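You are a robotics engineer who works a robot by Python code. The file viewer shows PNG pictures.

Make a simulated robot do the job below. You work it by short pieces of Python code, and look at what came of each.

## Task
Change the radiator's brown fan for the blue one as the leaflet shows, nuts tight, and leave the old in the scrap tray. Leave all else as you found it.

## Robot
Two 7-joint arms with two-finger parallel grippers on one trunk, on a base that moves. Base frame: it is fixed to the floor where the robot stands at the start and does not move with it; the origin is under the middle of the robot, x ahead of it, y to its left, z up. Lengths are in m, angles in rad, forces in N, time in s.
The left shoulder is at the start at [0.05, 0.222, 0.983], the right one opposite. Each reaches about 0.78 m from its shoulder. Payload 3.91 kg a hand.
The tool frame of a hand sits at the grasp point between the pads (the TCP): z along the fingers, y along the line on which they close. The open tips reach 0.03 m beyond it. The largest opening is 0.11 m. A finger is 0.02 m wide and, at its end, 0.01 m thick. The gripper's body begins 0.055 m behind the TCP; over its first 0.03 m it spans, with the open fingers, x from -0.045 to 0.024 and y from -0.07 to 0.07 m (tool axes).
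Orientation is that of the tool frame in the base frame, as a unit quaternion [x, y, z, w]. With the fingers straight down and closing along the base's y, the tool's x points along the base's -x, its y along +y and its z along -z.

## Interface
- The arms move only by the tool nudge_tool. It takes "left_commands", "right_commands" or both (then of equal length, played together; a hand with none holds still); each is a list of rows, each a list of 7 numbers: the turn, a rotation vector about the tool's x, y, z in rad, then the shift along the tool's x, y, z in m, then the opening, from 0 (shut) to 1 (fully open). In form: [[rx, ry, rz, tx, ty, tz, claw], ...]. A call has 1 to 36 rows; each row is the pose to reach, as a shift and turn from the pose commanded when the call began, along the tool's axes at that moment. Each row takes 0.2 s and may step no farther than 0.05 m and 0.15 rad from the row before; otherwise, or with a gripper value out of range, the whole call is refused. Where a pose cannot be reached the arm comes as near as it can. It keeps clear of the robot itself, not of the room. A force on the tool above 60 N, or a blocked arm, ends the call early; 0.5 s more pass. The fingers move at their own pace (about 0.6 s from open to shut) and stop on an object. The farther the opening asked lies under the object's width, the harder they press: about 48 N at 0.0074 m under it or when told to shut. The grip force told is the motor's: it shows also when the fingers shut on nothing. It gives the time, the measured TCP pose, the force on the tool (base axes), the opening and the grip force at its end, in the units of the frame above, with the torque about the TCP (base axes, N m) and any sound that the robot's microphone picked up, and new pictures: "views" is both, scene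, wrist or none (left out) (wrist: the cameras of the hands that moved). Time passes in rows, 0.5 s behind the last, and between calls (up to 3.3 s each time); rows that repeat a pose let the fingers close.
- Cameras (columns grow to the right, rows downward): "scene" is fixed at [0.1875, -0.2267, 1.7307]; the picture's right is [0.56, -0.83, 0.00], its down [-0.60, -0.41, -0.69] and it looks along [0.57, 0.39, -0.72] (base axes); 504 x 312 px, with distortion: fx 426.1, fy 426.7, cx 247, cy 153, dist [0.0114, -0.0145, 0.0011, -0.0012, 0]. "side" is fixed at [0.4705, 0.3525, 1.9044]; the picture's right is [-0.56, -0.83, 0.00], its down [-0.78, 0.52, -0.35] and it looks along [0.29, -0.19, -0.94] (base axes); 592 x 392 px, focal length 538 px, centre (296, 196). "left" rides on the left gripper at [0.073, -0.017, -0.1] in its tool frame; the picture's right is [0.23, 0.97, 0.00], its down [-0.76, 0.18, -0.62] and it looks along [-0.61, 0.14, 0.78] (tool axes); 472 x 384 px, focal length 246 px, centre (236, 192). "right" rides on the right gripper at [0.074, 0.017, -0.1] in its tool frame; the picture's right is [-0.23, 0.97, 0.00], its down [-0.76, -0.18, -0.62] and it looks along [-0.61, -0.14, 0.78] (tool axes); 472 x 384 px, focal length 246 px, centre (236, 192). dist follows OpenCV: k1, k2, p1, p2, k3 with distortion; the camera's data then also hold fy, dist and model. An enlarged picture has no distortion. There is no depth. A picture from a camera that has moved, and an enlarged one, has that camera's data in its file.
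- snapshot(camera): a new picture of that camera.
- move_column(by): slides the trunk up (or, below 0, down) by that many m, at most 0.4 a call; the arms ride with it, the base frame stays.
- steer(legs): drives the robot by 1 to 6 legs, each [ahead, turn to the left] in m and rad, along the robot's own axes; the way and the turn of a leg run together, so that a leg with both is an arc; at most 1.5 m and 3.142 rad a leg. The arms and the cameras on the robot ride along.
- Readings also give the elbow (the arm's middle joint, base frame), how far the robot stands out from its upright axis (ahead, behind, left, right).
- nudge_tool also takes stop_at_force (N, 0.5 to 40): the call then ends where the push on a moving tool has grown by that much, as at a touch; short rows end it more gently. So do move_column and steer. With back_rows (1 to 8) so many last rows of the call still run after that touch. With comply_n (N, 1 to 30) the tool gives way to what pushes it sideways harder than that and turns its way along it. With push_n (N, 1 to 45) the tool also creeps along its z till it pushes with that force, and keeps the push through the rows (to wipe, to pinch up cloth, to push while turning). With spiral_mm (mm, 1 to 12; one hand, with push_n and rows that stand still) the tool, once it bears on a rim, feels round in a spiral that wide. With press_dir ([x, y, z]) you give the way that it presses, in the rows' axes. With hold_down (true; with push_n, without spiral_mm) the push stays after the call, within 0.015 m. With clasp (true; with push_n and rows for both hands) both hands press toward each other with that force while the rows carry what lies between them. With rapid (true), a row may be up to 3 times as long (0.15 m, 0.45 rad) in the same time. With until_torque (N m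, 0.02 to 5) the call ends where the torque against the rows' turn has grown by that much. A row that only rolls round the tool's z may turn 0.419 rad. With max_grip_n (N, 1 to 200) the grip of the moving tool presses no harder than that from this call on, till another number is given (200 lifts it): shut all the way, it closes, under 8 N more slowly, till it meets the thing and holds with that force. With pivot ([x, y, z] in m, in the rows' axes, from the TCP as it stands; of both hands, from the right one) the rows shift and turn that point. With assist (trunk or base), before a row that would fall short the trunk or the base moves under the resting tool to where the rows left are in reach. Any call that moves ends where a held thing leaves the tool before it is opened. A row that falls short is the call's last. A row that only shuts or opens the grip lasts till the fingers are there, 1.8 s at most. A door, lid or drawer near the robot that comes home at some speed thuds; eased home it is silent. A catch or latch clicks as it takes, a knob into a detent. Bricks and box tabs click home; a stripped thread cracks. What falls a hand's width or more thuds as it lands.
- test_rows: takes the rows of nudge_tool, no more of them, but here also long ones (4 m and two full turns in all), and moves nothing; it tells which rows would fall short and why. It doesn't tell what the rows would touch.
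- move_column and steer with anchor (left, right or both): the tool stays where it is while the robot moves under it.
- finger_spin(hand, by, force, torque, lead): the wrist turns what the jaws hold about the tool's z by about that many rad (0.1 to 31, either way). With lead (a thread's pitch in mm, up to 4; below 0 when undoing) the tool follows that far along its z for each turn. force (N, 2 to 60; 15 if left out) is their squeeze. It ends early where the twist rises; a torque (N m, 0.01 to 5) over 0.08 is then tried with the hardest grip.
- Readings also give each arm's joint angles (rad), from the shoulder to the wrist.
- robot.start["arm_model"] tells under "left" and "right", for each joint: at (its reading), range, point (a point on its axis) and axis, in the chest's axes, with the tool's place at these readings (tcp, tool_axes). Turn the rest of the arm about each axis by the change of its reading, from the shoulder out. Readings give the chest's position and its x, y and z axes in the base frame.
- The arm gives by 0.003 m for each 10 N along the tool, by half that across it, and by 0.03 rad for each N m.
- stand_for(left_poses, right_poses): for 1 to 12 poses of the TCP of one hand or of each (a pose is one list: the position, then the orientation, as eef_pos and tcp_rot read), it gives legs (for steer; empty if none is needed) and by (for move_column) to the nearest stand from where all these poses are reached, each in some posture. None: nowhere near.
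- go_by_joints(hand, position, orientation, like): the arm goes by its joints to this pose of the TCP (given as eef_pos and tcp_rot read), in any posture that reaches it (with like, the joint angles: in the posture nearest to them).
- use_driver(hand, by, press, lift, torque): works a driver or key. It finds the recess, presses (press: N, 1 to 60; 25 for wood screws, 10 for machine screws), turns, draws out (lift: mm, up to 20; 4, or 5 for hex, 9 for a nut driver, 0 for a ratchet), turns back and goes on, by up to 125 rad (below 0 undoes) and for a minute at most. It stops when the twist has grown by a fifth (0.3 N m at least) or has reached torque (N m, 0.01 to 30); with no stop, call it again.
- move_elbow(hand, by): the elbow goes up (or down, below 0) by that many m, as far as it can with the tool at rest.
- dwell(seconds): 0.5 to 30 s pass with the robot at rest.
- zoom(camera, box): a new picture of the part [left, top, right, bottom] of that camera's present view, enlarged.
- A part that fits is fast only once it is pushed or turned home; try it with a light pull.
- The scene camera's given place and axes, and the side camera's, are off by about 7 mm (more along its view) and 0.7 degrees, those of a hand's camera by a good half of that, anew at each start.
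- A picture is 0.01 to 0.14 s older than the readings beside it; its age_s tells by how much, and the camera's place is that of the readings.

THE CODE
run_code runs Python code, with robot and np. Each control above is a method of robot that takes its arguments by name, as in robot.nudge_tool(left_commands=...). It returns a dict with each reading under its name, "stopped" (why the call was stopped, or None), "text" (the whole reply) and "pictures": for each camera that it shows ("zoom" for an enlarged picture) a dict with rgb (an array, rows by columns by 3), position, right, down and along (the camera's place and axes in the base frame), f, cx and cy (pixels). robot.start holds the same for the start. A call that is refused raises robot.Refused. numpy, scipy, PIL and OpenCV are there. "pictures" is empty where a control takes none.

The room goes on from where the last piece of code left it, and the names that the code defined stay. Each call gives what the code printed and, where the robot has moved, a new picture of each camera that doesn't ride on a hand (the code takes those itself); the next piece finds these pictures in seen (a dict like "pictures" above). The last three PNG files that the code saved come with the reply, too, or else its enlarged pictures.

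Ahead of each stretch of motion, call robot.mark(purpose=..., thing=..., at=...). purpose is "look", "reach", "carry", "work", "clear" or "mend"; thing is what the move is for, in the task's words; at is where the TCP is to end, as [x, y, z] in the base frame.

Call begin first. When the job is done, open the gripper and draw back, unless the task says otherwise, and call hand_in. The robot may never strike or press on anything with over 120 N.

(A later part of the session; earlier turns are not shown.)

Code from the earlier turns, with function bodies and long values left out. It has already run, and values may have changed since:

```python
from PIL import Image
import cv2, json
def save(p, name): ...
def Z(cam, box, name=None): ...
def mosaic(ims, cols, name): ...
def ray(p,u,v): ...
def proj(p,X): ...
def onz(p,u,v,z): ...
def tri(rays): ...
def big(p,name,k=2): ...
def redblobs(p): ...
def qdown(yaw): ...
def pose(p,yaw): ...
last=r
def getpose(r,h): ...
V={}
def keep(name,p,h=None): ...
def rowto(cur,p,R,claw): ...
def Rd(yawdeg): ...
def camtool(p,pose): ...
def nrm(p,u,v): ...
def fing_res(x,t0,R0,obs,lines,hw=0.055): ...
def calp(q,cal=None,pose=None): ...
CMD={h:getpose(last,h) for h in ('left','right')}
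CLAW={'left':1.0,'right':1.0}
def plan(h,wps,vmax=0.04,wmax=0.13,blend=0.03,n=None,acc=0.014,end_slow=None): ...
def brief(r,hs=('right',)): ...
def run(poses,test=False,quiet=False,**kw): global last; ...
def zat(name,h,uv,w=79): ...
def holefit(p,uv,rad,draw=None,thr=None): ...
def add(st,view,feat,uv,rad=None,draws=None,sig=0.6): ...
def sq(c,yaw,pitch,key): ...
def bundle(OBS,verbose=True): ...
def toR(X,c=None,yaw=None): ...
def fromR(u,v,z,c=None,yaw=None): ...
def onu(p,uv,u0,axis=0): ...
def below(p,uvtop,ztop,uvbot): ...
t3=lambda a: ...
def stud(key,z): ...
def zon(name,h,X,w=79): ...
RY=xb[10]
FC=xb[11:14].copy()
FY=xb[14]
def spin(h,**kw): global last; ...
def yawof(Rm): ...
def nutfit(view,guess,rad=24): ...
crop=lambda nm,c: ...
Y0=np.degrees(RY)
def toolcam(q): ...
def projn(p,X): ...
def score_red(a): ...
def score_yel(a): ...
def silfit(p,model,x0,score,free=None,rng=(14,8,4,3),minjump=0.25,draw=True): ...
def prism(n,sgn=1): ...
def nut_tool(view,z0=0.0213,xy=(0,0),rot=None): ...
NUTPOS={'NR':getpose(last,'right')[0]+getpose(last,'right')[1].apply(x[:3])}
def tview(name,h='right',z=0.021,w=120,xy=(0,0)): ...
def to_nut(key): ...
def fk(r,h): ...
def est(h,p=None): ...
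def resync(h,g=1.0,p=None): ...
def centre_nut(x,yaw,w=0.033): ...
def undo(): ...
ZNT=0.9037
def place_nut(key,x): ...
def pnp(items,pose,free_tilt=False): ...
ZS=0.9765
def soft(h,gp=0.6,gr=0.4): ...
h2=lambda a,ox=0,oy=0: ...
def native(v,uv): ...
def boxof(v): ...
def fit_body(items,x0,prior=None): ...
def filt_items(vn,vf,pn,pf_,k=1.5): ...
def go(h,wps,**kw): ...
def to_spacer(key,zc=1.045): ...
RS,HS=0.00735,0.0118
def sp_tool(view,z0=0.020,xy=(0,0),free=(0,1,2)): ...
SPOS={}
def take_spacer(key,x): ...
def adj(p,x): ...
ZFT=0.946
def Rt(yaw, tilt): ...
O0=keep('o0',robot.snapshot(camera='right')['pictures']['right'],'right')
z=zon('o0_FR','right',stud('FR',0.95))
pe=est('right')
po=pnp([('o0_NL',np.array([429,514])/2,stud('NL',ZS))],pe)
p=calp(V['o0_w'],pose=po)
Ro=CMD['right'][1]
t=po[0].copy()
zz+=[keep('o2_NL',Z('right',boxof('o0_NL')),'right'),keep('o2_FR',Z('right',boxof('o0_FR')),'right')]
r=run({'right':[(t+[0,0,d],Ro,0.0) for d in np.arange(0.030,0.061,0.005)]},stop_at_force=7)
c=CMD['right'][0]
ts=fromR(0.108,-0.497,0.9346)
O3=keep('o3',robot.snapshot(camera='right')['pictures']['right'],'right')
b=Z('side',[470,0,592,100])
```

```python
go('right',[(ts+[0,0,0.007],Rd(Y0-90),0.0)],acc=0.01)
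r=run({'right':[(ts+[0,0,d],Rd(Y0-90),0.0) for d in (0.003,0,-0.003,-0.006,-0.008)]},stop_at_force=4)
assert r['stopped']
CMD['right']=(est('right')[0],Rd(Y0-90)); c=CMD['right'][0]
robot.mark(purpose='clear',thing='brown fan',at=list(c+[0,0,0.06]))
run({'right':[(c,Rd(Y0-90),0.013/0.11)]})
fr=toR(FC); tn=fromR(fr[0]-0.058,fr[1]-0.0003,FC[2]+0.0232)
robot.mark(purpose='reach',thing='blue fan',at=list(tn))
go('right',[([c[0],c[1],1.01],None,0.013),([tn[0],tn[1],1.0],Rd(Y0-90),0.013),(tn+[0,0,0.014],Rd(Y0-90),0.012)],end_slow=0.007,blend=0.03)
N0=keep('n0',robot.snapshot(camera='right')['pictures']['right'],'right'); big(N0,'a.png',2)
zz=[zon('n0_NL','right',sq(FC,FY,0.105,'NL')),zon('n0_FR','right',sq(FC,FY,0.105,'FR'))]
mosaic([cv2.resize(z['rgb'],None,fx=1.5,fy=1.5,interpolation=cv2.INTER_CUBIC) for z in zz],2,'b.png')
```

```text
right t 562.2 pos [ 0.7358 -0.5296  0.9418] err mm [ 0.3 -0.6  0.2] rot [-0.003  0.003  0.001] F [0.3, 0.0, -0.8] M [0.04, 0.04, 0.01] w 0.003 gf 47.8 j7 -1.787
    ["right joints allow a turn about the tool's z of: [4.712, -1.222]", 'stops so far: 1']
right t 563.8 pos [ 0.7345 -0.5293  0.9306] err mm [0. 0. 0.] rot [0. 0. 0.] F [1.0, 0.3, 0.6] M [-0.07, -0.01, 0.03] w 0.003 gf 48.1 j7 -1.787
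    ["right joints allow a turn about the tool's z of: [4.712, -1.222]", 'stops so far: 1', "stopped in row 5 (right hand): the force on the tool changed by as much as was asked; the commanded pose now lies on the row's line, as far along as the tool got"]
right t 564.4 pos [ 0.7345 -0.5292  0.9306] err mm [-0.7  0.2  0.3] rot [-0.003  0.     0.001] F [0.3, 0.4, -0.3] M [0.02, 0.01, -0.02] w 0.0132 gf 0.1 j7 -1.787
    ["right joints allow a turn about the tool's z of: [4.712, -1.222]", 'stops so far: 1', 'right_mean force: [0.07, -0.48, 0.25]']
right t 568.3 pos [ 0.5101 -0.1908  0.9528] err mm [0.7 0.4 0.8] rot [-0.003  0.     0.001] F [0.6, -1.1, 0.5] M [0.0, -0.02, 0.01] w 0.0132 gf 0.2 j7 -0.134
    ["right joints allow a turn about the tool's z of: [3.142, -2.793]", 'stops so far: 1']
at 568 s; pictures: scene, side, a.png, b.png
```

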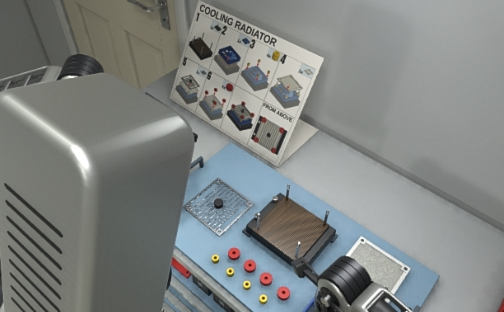

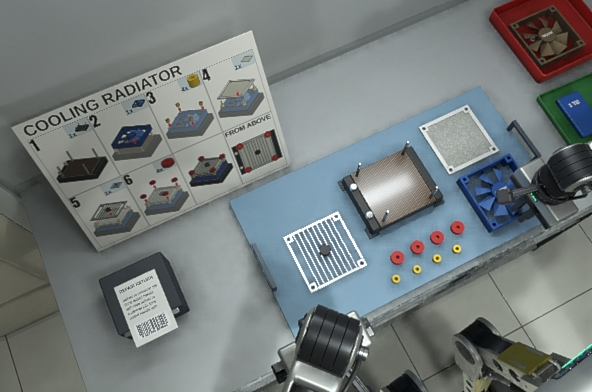

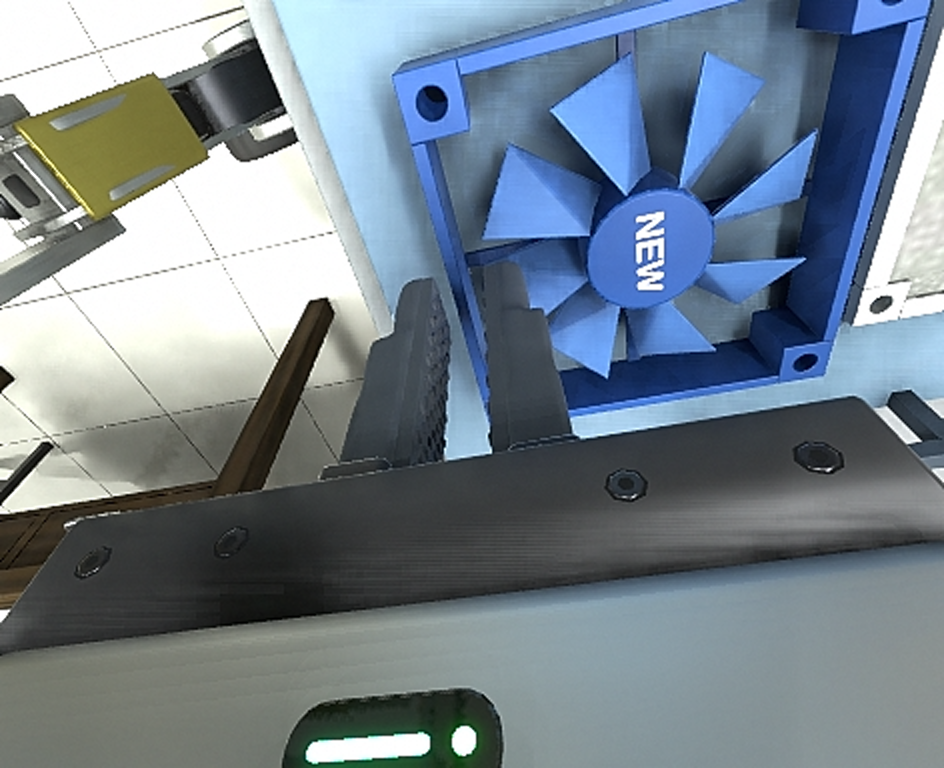

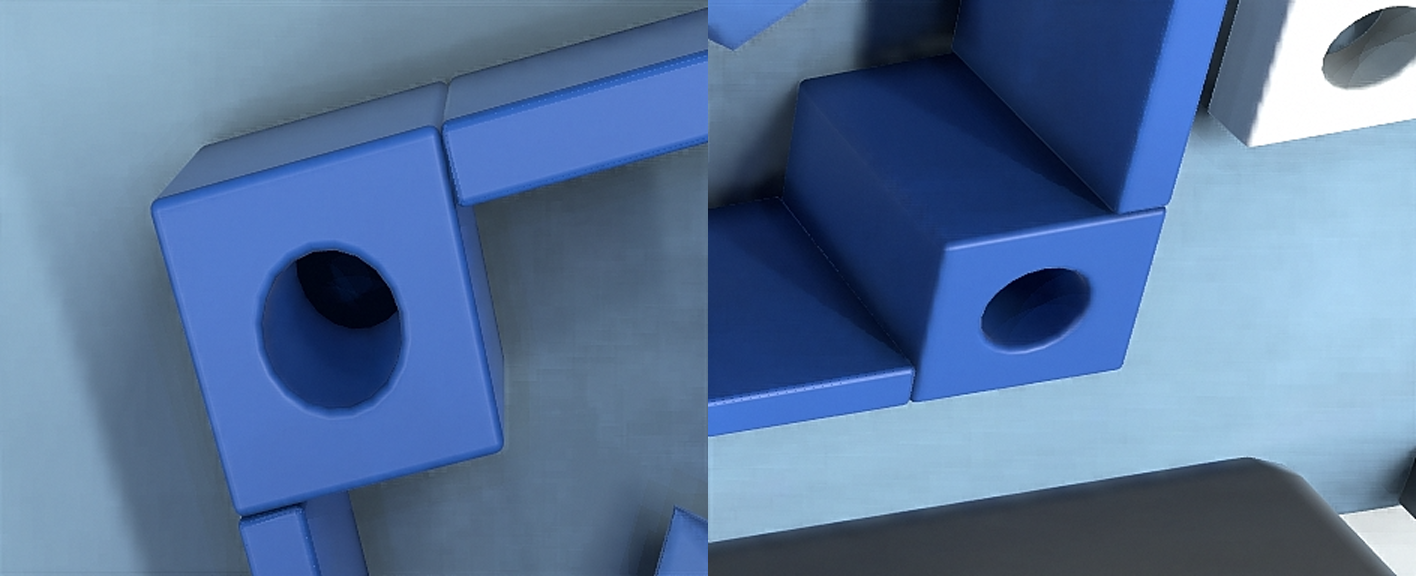

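```python
pe=est('right')
pn=pnp([('n0_NL',np.array([333,329])/1.5,sq(FC,FY,0.105,'NL')),('n0_FR',np.array([1036-708,310])/1.5,sq(FC,FY,0.105,'FR'))],pe)
print(toR(pn[0],FC,FY),(pn[1]*Rd(np.degrees(FY)-90).inv()).as_rotvec())
CMD['right']=(pn[0],CMD['right'][1])
tn=fromR(-0.0578,0.0003,FC[2]+0.0228,FC,FY); Rn=Rd(Y0-90)
pr_=plan('right',[(tn,Rn,0.012)],acc=0.006)
run({'right':pr_+[(tn,Rn,0.0)]},max_grip_n=200)
assert 0.002<last['right_gripper_width']<0.005
th=fromR(-0.0578,0.0003,ZS+0.025+0.0228+0.006)
robot.mark(purpose='carry',thing='blue fan',at=list(fromR(-0.0578,0,0.969)))
go('right',[([tn[0],tn[1],1.055],Rn,0.0),(th+[0,0,0.025],Rn,0.0),(th,Rn,0.0)],acc=0.01,end_slow=0.006,blend=0.025)
N1=keep('n1',robot.snapshot(camera='right')['pictures']['right'],'right'); big(N1,'a.png',2)
zz=[keep('n1_NL',Z('right',boxof('o0_NL')),'right'),keep('n1_FR',Z('right',boxof('o0_FR')),'right')]
mosaic([cv2.resize(z['rgb'],None,fx=2,fy=2,interpolation=cv2.INTER_CUBIC) for z in zz],2,'b.png')
c=Z('scene',[235,170,340,262]); big(c,'c.png',2)
```

```text
pnp shift mm [1.48 0.98 0.05] rot [0.0001 0.     0.0007] res [-0.   0.   0.1 -0.1]
[-0.0557  0.0017  0.9527] [-0.0025 -0.0007  0.0037]
right t 569.8 pos [ 0.5078 -0.1917  0.9364] err mm [-1.9 -1.1 -1.2] rot [-0.001  0.001  0.001] F [-0.1, -0.4, 0.8] M [0.07, 0.02, -0.02] w 0.0032 gf 47.8 j7 -0.136
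    ["right joints allow a turn about the tool's z of: [3.142, -2.793]", 'stops so far: 1']
right t 573.2 pos [ 0.6277 -0.0172  1.0301] err mm [-4.2 -2.1 -0.2] rot [-0.003  0.003  0.001] F [0.0, -0.5, -1.5] M [0.03, 0.1, 0.01] w 0.003 gf 48.2 j7 -0.15
    ["right joints allow a turn about the tool's z of: [3.142, -2.793]", 'stops so far: 1']
at 573 s; pictures: scene, side, a.png, b.png, c.png
```

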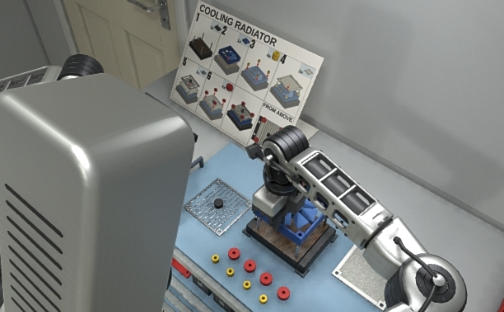

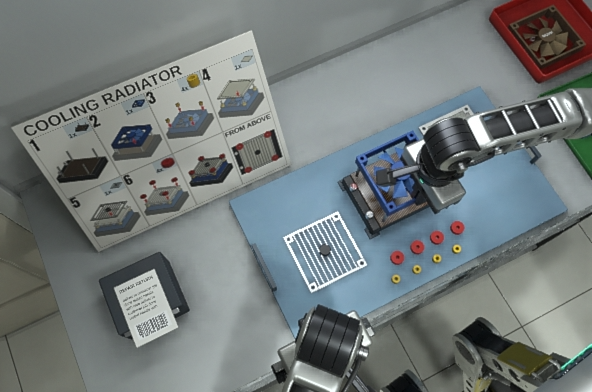

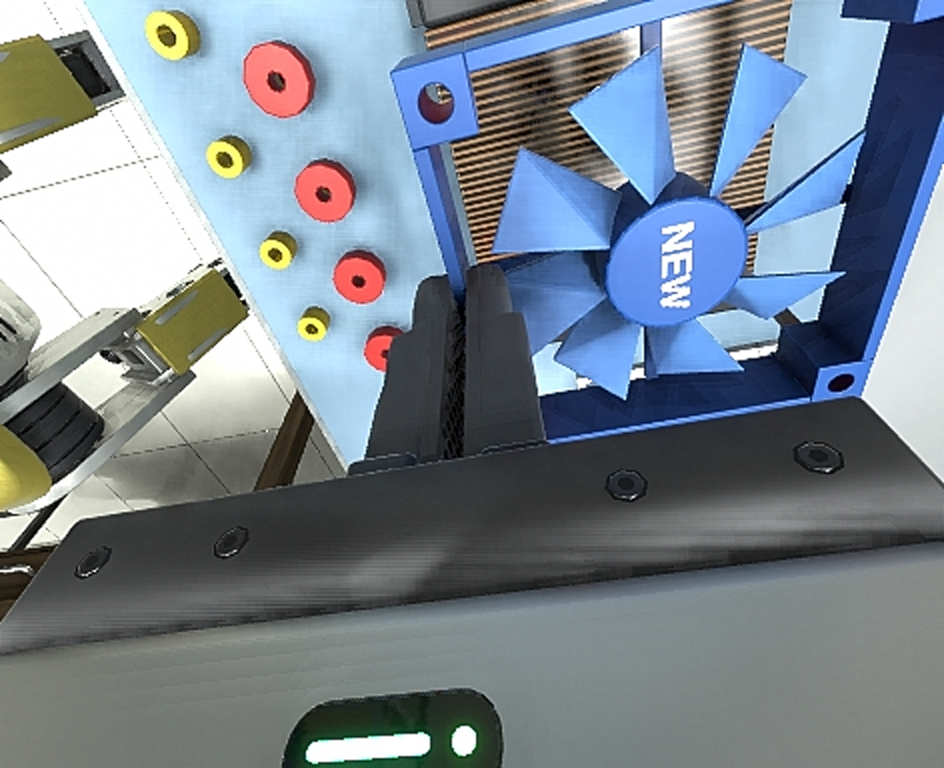

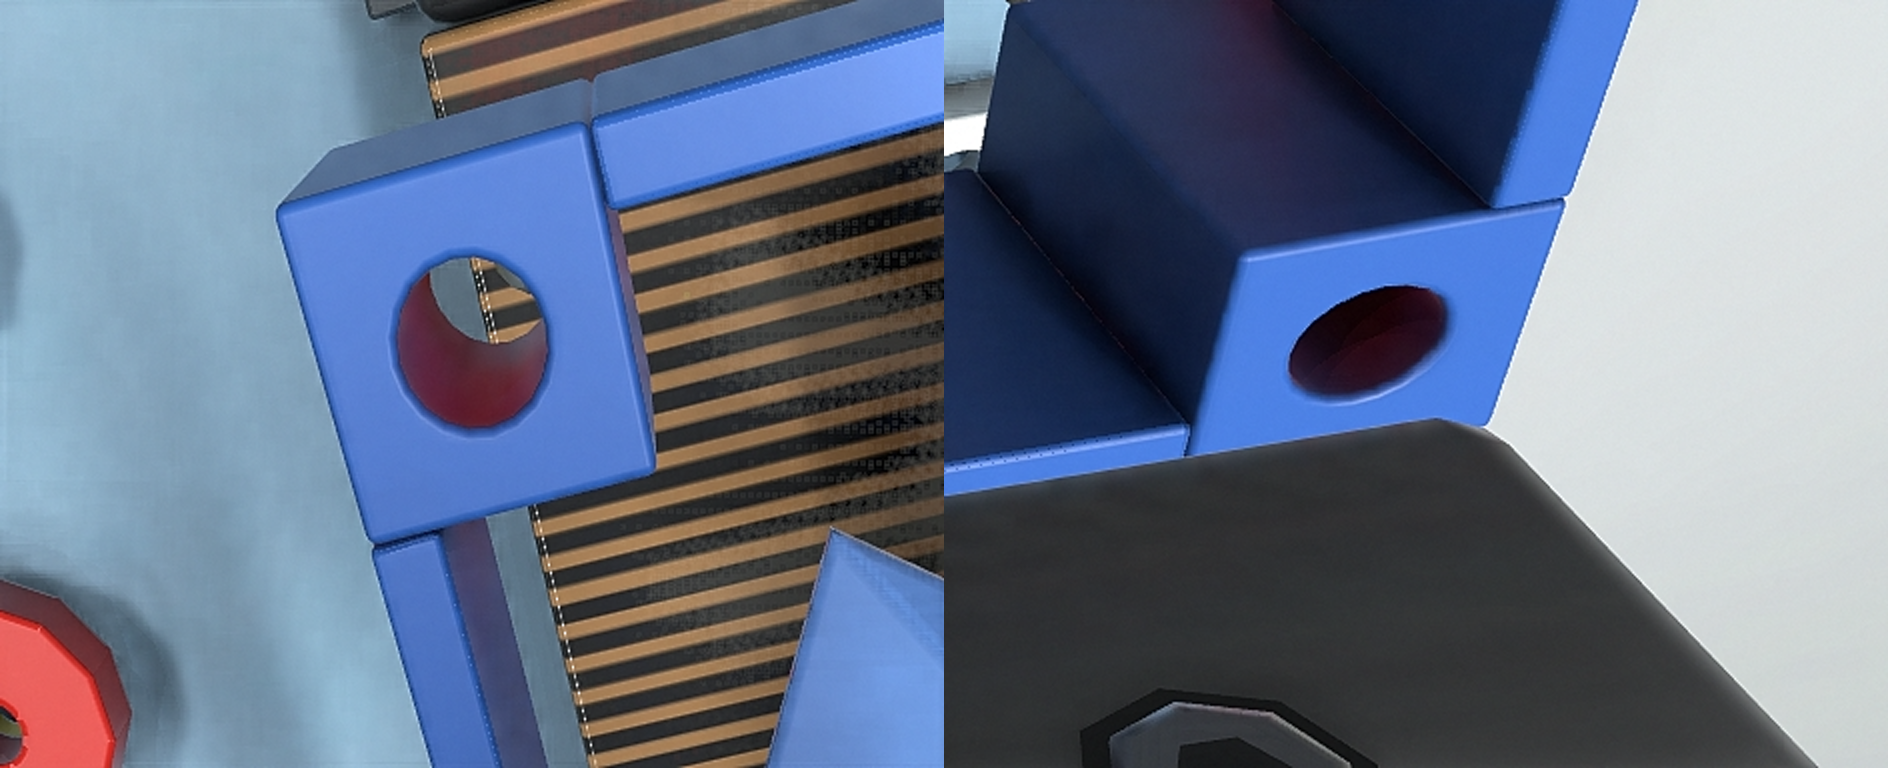

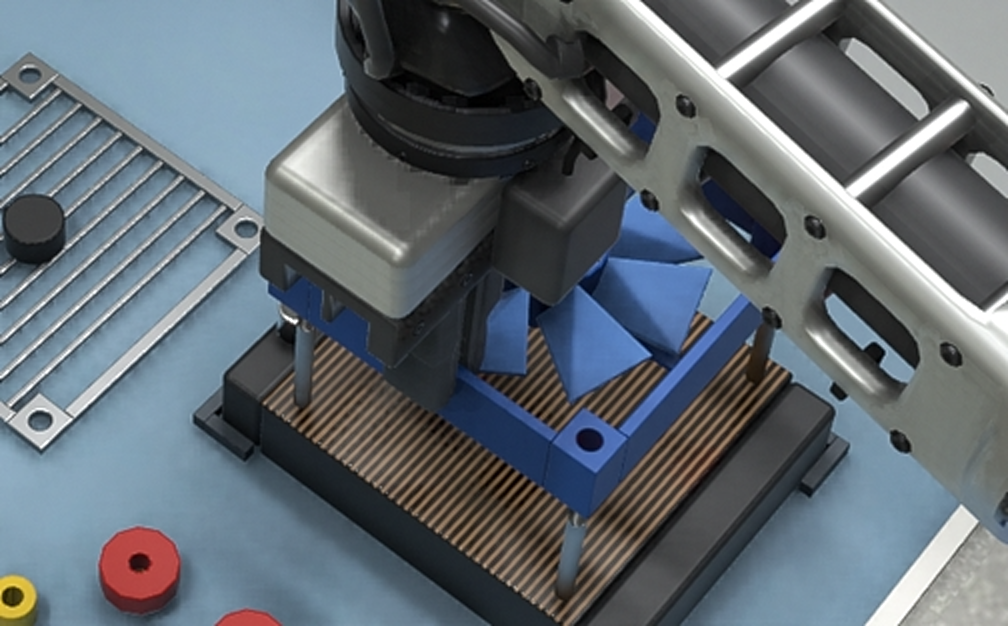

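```python
p0c=calp(O0,pose=po)
guess={'NL':(207,117),'FL':(276,256),'FR':(326,355)}
ref={}
for kk,g in guess.items():
    x,q,d=silfit(p0c,prism(12,-1),np.r_[onz(p0c,g[0]/2,g[1]/2,ZNT),RY+np.radians(15),0.01295,0.0097],score_red,free=[0,1,3],rng=(4,3,2,2)); ref[kk]=x[:3]; print(kk,x[:4],NUTPOS[kk],q)
corner=onz(calp(V['o0_NL'],pose=po),307/2,146/2,0.921); print('corner',toR(corner))
pe=est('right')
its=[]; ims=[]
for kk in guess:
    z=zon('n1_n'+kk,'right',ref[kk]); g=proj(calp(z,pose=pe),ref[kk]); 
    x,q,d=silfit(calp(z,pose=pe),prism(12,-1),np.r_[ref[kk],RY+np.radians(15),0.01295,0.0097],score_red,free=[0,1,3],rng=(22,12,6,3)); ims.append(d)
    its.append(('n1_n'+kk,proj(calp(z,pose=pe),x[:3]),ref[kk]))
its.append(('n1_NL',np.array([421,37])/2,corner))
pv=pnp(its,pe); print('tcp',toR(pv[0]),(pv[1]*Rn.inv()).as_rotvec())
# fan in the hand: compare with the old fan's pictures
hNL=onz(toolcam(V['n1_NL']),472/2,342/2,0.0228); hFR=onz(toolcam(V['n1_FR']),(1368-944)/2,343/2,0.0231); print(hNL,hFR,np.linalg.norm(hNL-hFR),0.105*2**.5)
for hh in (hNL,hFR): print(toR(pv[0]+pv[1].apply(hh+[0,0,0.025])))
mosaic(ims,3,'a.png')
```

```text
NL [0.5728 0.0511 0.9037 0.0797] [0.573  0.0524 0.9029] (24, 0.26)
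FL [0.5678 0.0065 0.9037 0.0664] [0.5679 0.0073 0.9032] (16, 0.16)
FR [ 0.5622 -0.0372  0.9037 -0.4481] [ 0.5617 -0.0359  0.9038] (14, 0.17)
corner [-0.0613  0.0618  0.921 ]
pnp shift mm [1.01 1.84 0.43] rot [ 0.0023  0.0005 -0.0003] res [-1.1  0.4 -0.4  0.1  0.7 -1.1  1.2  0.4]
tcp [-0.0602 -0.0003  1.0308] [-0.0003  0.0036  0.0005]
[0.0528 0.0057 0.0228] [-0.0521  0.1107  0.0231] 0.14840565495244643 0.14849242404917498
[-0.0547  0.0524  0.983 ]
[ 0.0504 -0.0524  0.9824]
at 573 s; pictures: a.png
```

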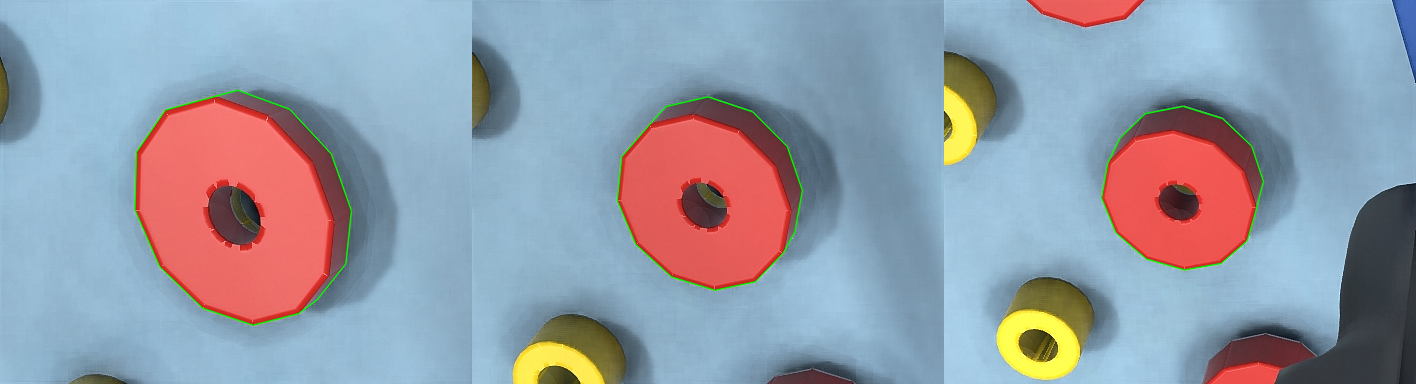

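```python
du=fromR(1,0,0)-fromR(0,0,0); dv=fromR(0,1,0)-fromR(0,0,0)
c=CMD['right'][0]; t=c+du*0.00215+[0,0,-0.004]
run({'right':[(c+du*0.0018+[0,0,-0.002],Rn,0.0),(t,Rn,0.0)]})
def fanpose(tag,cuv=None):
    pe=est('right'); its=[]
    for kk in guess:
        z=zon(tag+'_n'+kk,'right',ref[kk]); pz=calp(z,pose=pe)
        x,q,d=silfit(pz,prism(12,-1),np.r_[ref[kk],RY+np.radians(15),0.01295,0.0097],score_red,free=[0,1,3],rng=(22,12,6,3))
        its.append((tag+'_n'+kk,proj(pz,x[:3]),ref[kk]))
    pv=pnp(its,pe); print('tcp',toR(pv[0]),(pv[1]*Rn.inv()).as_rotvec())
    for hh in (hNL,hFR): print(toR(pv[0]+pv[1].apply(hh+[0,0,0.025])))
    return pv
pv2=fanpose('n2')
z=keep('n2_NL',Z('right',boxof('o0_NL')),'right'); big(z,'a.png',2)
print(proj(calp(z,pose=pv2),corner)*2,proj(calp(z,pose=pv2),stud('NL',ZS))*2)
c=Z('scene',[270,215,354,267]); big(c,'c.png',2)
```

```text
right t 573.9 pos [ 0.6303 -0.0169  1.0265] err mm [-3.7 -1.5  0.2] rot [-0.003  0.003  0.004] F [0.6, -0.5, -1.4] M [0.01, 0.08, 0.01] w 0.003 gf 47.6 j7 -0.161
    ["right joints allow a turn about the tool's z of: [3.142, -2.793]", 'stops so far: 1']
pnp shift mm [0.38 1.06 0.08] rot [ 0.0004 -0.0001  0.0004] res [-0.1 -0.2 -0.2  0.6  0.2 -0.4]
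tcp [-0.0581 -0.0005  1.0267] [-0.0023  0.0024  0.0043]
[-0.0527  0.0521  0.9787]
[ 0.0528 -0.0522  0.9785]
[392.7313  42.4764] [498.3649 253.6207]
at 574 s; pictures: scene, side, a.png, c.png
```

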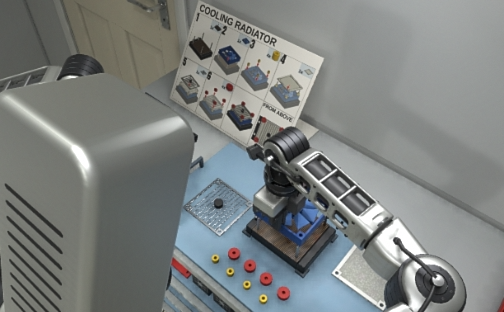

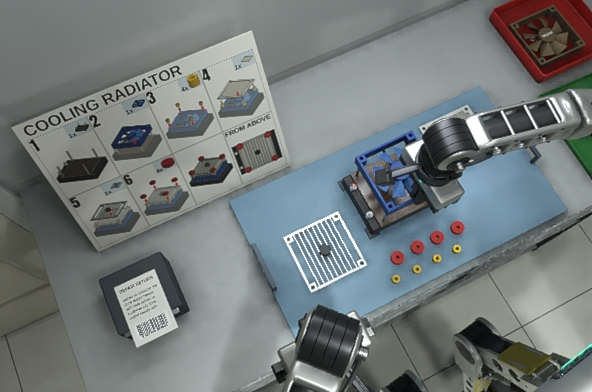

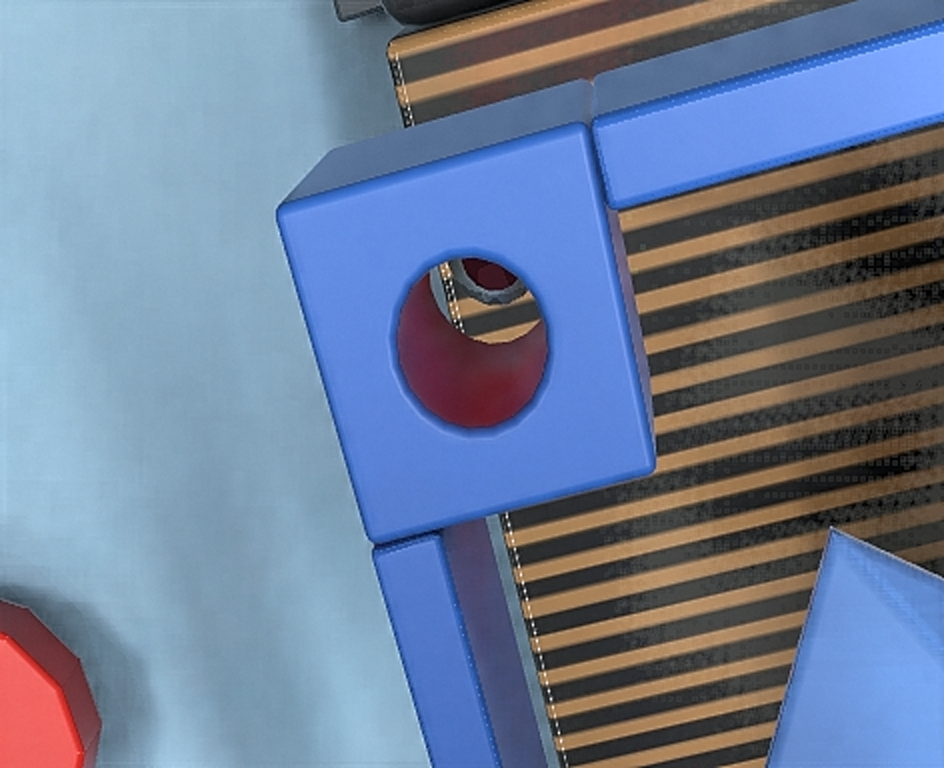

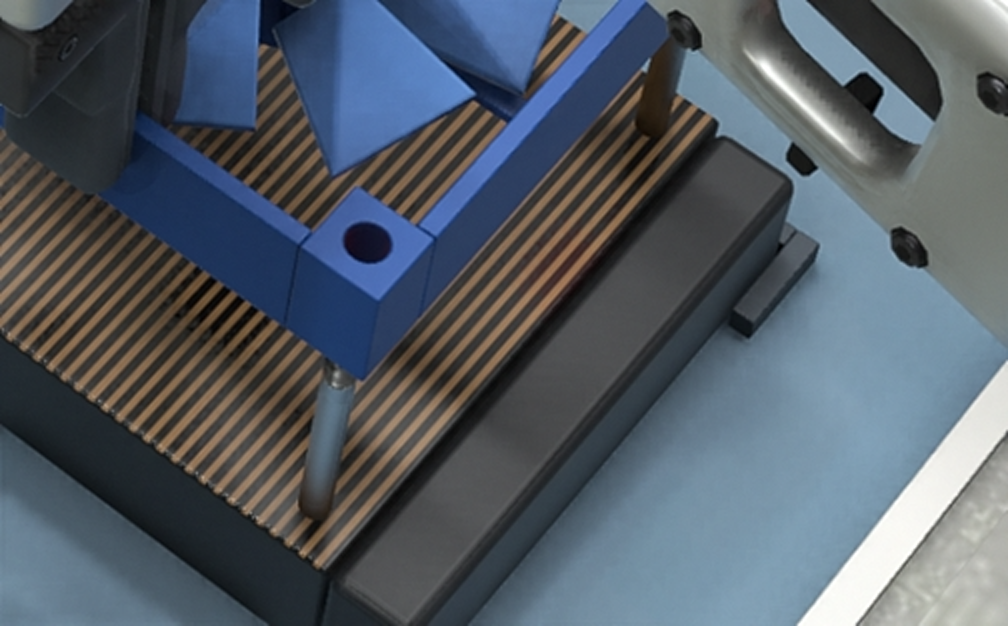

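```python
t=CMD['right'][0]
ds_=[0.002,0.005,0.009]+list(np.arange(0.014,0.055,0.005))+[0.0565,0.0585,0.0605]
r=run({'right':[(t-[0,0,d],Rn,0.0) for d in ds_]},stop_at_force=6)
print(est('right')[0])
zz=[keep('n3_NL',Z('right',boxof('o0_NL')),'right'),keep('n3_FR',Z('right',boxof('o0_FR')),'right')]
mosaic([cv2.resize(z['rgb'],None,fx=1.5,fy=1.5,interpolation=cv2.INTER_CUBIC) for z in zz],2,'b.png')
c=Z('scene',[235,170,340,282]); big(c,'c.png',2)
```

```text
right t 577.1 pos [ 0.6319 -0.0165  0.9672] err mm [-2.1 -1.1  1.4] rot [-0.003  0.     0.001] F [-0.6, 0.3, 3.7] M [-0.13, 0.12, -0.05] w 0.003 gf 48.1 j7 -0.152
    ["right joints allow a turn about the tool's z of: [3.142, -2.793]", 'stops so far: 1']
[ 0.6315 -0.0171  0.9674]
at 577 s; pictures: scene, side, b.png, c.png
```

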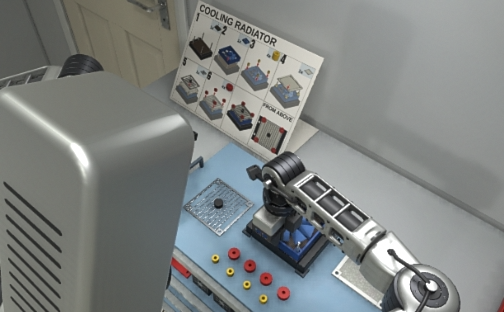

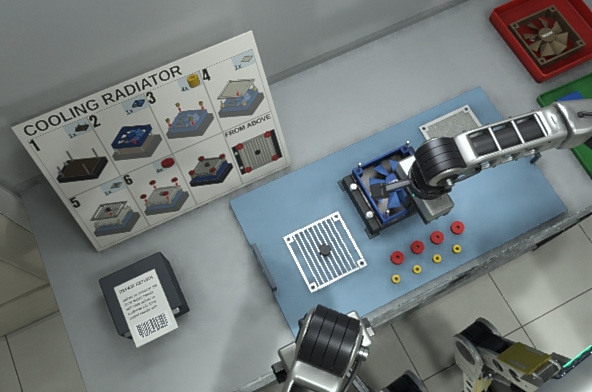

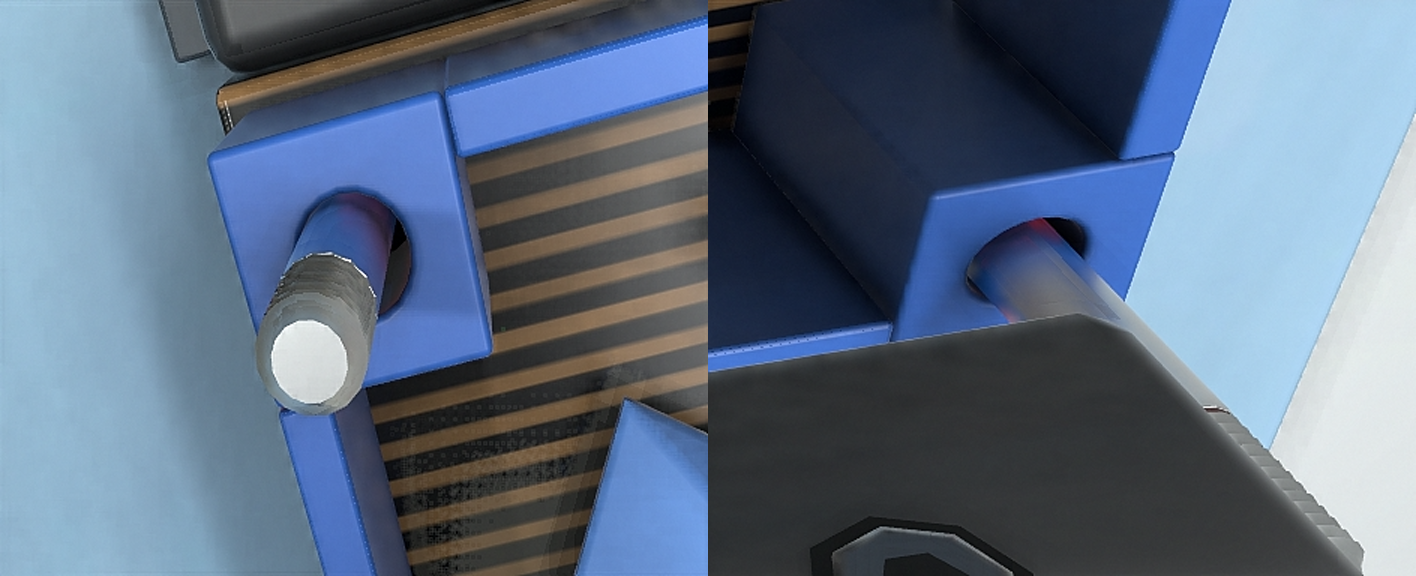

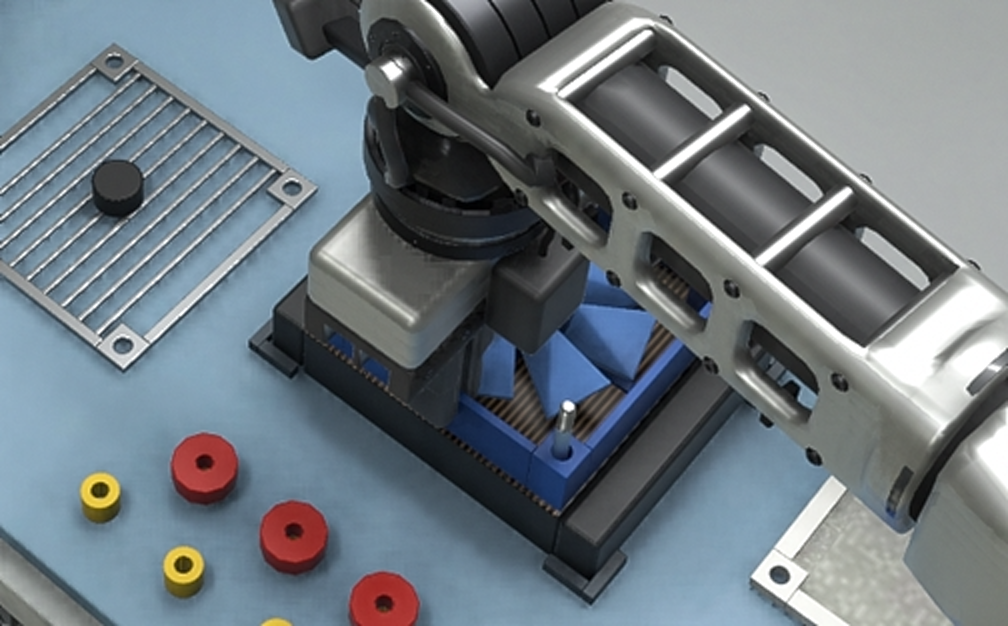

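```python
CMD['right']=(est('right')[0]-[0,0,0.0008],Rn); c=CMD['right'][0]+[0,0,0.0012]
robot.mark(purpose='clear',thing='blue fan',at=list(c+[0,0,0.06]))
run({'right':[(c,Rn,0.012/0.11)]})
ZST=0.9022; SB=np.array([-0.0003,-0.0002,0.0215])
def to_loose_spacer(key,zc=1.045,w0=None):
    c=CMD['right'][0]; t=np.r_[SPOS[key][:2],ZST]-Rd(Y0).apply(SB)
    robot.mark(purpose='reach',thing='spacer',at=list(t))
    go('right',[([c[0],c[1],zc],None,w0 or CLAW['right']*0.11),([t[0],t[1],1.02],Rd(Y0),0.027),(t,Rd(Y0),0.027)],end_slow=0.007)
    tview('s',z=0.024,w=100); x,d=sp_tool('s',z0=0.0215); return x,d
x,d=to_loose_spacer('FR'); Image.fromarray(d).save('a.png')
```

```text
right t 577.7 pos [ 0.632  -0.0165  0.9671] err mm [ 0.5  0.6 -0.7] rot [-0.001 -0.001  0.001] F [0.7, 0.3, 2.0] M [-0.06, -0.01, -0.02] w 0.0121 gf 0.1 j7 -0.152
    ["right joints allow a turn about the tool's z of: [3.142, -2.793]", 'stops so far: 1']
right t 582.3 pos [ 0.5303 -0.0104  0.9216] err mm [ 0.3  0.5 -2.1] rot [-0.    -0.002  0.003] F [0.2, 0.1, 0.7] M [0.02, 0.0, -0.02] w 0.0271 gf 0.0 j7 -1.388
    ["right joints allow a turn about the tool's z of: [4.538, -1.571]", 'stops so far: 1']
s spacer in tool mm [ 0.3 -0.1 19. ] (73, 0.25)
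at 582 s; pictures: scene, side, a.png
```

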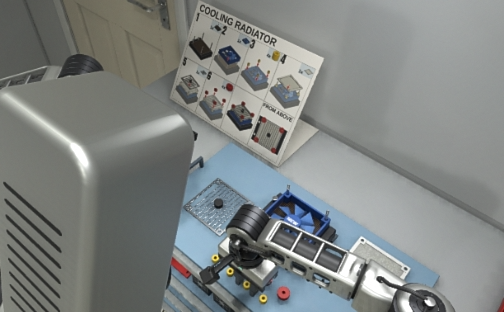

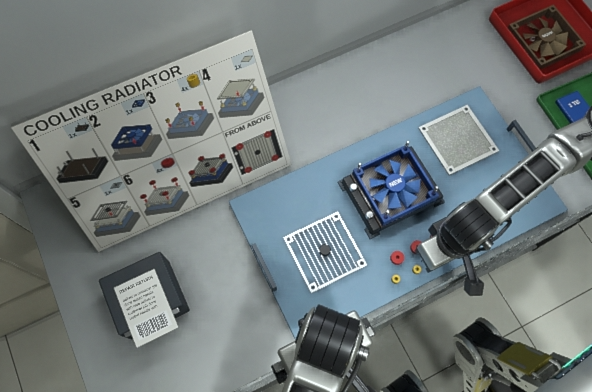

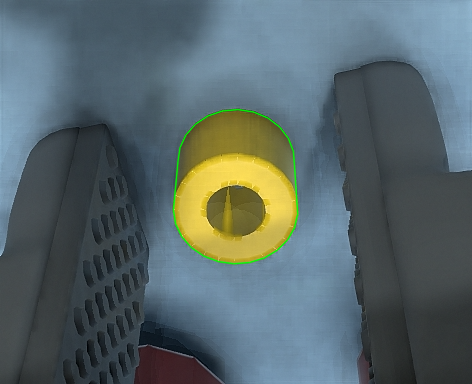

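```python
def grip_small(x,B,w,fn,yaw=None):
    soft('right',0.7,0.3); c,Rc=CMD['right']; Rg=Rd(Y0)
    off=x[:3]-B; c=c+Rc.apply(off)
    rows=[(c,Rg,w/0.11)] if np.linalg.norm(off)>0.0006 else []
    run({'right':rows+[(c,Rg,0.0)]},max_grip_n=fn)
def tipfit(view,ztool,c0,rng=0.004):
    p=toolcam(V[view]); a=cv2.GaussianBlur(p['rgb'].astype(np.float32),(0,0),0.8)
    th=np.linspace(0,2*np.pi,48,endpoint=False); best=[]
    def samp(X):
        q=projn(p,X)-0.5; return cv2.remap(a,q[...,0].astype(np.float32),q[...,1].astype(np.float32),cv2.INTER_LINEAR)
    def scoremap(cs):
        tot=0
        for r,dz,tt,wt in ((0.0021,0,th,1.0),(0.003,0.0009,np.linspace(np.radians(100),np.radians(260),24),0.7)):
            ring=lambda rr: np.stack([cs[:,0,None]+rr*np.cos(tt),cs[:,1,None]+rr*np.sin(tt),np.full((len(cs),len(tt)),ztool+dz)],-1)
            tot=tot+wt*np.sqrt(np.minimum(np.linalg.norm(samp(ring(r+0.00018))-samp(ring(r-0.00018)),axis=-1),80)).mean(1)
        return tot
    g=np.arange(-rng,rng+1e-6,0.0001); cs=np.array([[c0[0]+i,c0[1]+j] for i in g for j in g]); s=scoremap(cs); c=cs[np.argmax(s)]
    far=np.linalg.norm(cs-c,axis=1)>0.0008
    d=p['rgb'].copy(); q=projn(p,np.stack([c[0]+0.0021*np.cos(th),c[1]+0.0021*np.sin(th),np.full(48,ztool)],-1))
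    cv2.polylines(d,[np.round((q-0.5)*16).astype(np.int32)],True,(0,255,0),1,cv2.LINE_AA,4)
    print('tip in tool mm',np.round(np.r_[c,ztool]*1000,1),'score',round(s.max(),2),round(s[far].max(),2)); return np.r_[c,ztool],d,s.max()/s[far].max()
def hover_stud(key,zbot,thing,zend,gap=0.024,zc=1.06):
    c=CMD['right'][0]; t=stud(key,ZS+zbot+gap)
    robot.mark(purpose='carry',thing=thing,at=list(stud(key,zend)))
    go('right',[([c[0],c[1],zc-0.01],None,0.0),([t[0],t[1],max(zc,t[2]+0.015)],Rd(Y0),0.0),(t,Rd(Y0),0.0)],end_slow=0.007,acc=0.012)
    pe,Re=soft('right',0.5,0.3); pe=0.5*(pe+CMD['right'][0])
    Xs=Re.inv().apply(stud(key,ZS)-pe)
    tview('h',z=0.5*(Xs[2]+0.022),w=110)
    tip,d,conf=tipfit('h',Xs[2],Xs[:2]); return tip,d,conf,Re
grip_small(x,SB,0.022,20)
tip,d,conf,Re=hover_stud('FR',0.0335,'spacer',0.9795)
xs,d2=sp_tool('h',z0=0.0215)
mosaic([cv2.resize(i,None,fx=2,fy=2,interpolation=cv2.INTER_CUBIC) for i in (d,d2)],2,'b.png')
```

```text
right t 583.4 pos [ 0.5287 -0.0093  0.9245] err mm [-0.9  0.9 -0.3] rot [ 0.     0.002 -0.005] F [0.3, -0.7, -0.1] M [-0.01, 0.02, 0.01] w 0.014 gf 18.2 j7 -1.375
    ["right joints allow a turn about the tool's z of: [4.538, -1.571]", 'stops so far: 1']
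right t 586.5 pos [ 0.7357 -0.0799  1.0344] err mm [0.8 1.1 0.4] rot [ 0.     0.    -0.005] F [0.1, 0.4, -0.3] M [0.02, -0.03, 0.0] w 0.014 gf 18.2 j7 -2.157
    ["right joints allow a turn about the tool's z of: [5.061, -0.698]", 'stops so far: 1']
tip in tool mm [ 0.6 -0.  57.5] score 11.39 8.41
h spacer in tool mm [-0.8 -0.2 22.2] (47, 0.22)
at 587 s; pictures: scene, side, b.png
```

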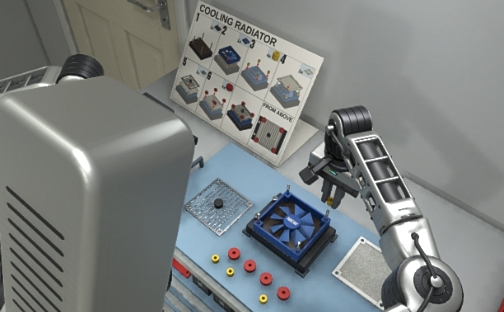

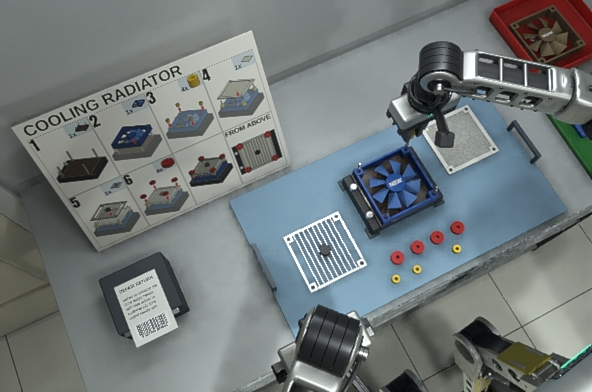

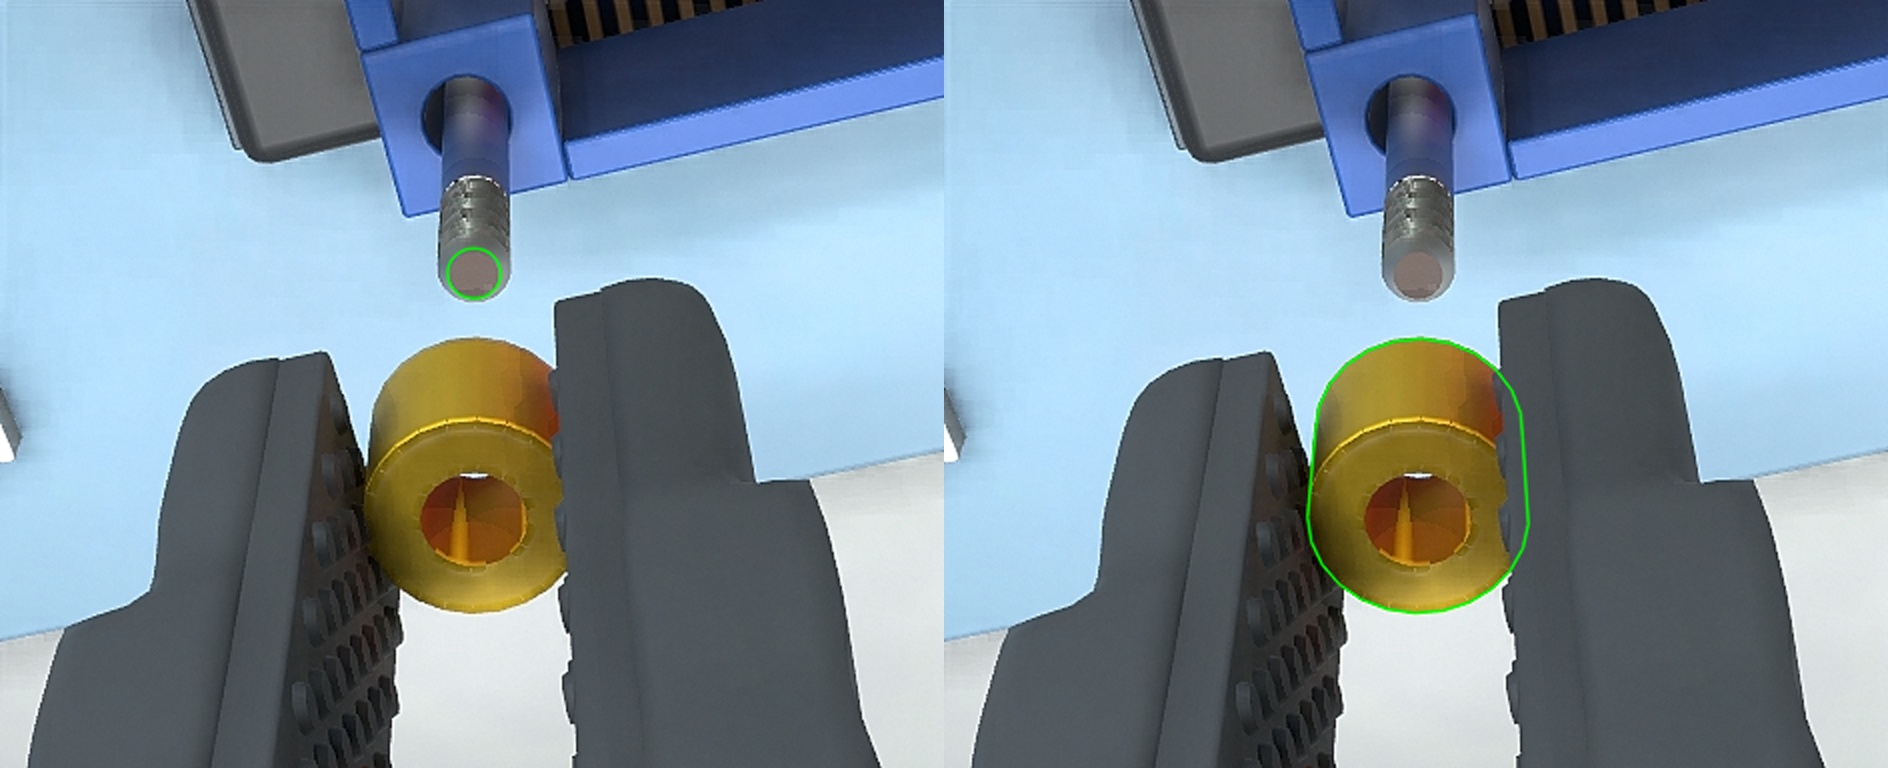

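```python
def lower_on(tip,xo,hgt,Re,travel,force=5,extra=0.003):
    c,Rc=CMD['right']
    dlt=Re.apply(tip-(xo[:3]+[0,0,hgt])); gap=-dlt[2]; lat=np.r_[dlt[:2],0]
    print('lateral mm',np.round(lat*1000,2),'gap',round(gap*1000,1))
    tot=gap+travel
    ds_=list(np.arange(0.005,tot-0.004,0.005))+[tot-0.002,tot,tot+0.0015,tot+extra]
    rows=[(c+lat*min(1,d/0.012)-[0,0,d],Rc,0.0) for d in ds_]
    r=run({'right':rows},stop_at_force=force)
    pe=est('right')[0]; CMD['right']=(np.r_[rows[-1][0][:2],pe[2]] if r['stopped'] else rows[-1][0],Rc)
    short=pe[2]-(c[2]-tot); print('short of seat mm',round(short*1000,1)); return short
short=lower_on(tip,xs,HS,Re,ZS-ZFT)
a=tview('s3',z=0.02,w=110); big(a,'a.png',2)
```

```text
lateral mm [-1.37  0.28  0.  ] gap 23.5
right t 589.3 pos [ 0.7329 -0.0813  0.98  ] err mm [-1.  -1.2  3. ] rot [ 0.     0.    -0.004] F [0.4, -0.6, 4.7] M [-0.03, 0.01, 0.03] w 0.014 gf 18.2 j7 -2.14
    ["right joints allow a turn about the tool's z of: [5.061, -0.873]", 'stops so far: 1']
short of seat mm -0.6
at 589 s; pictures: scene, side, a.png
```

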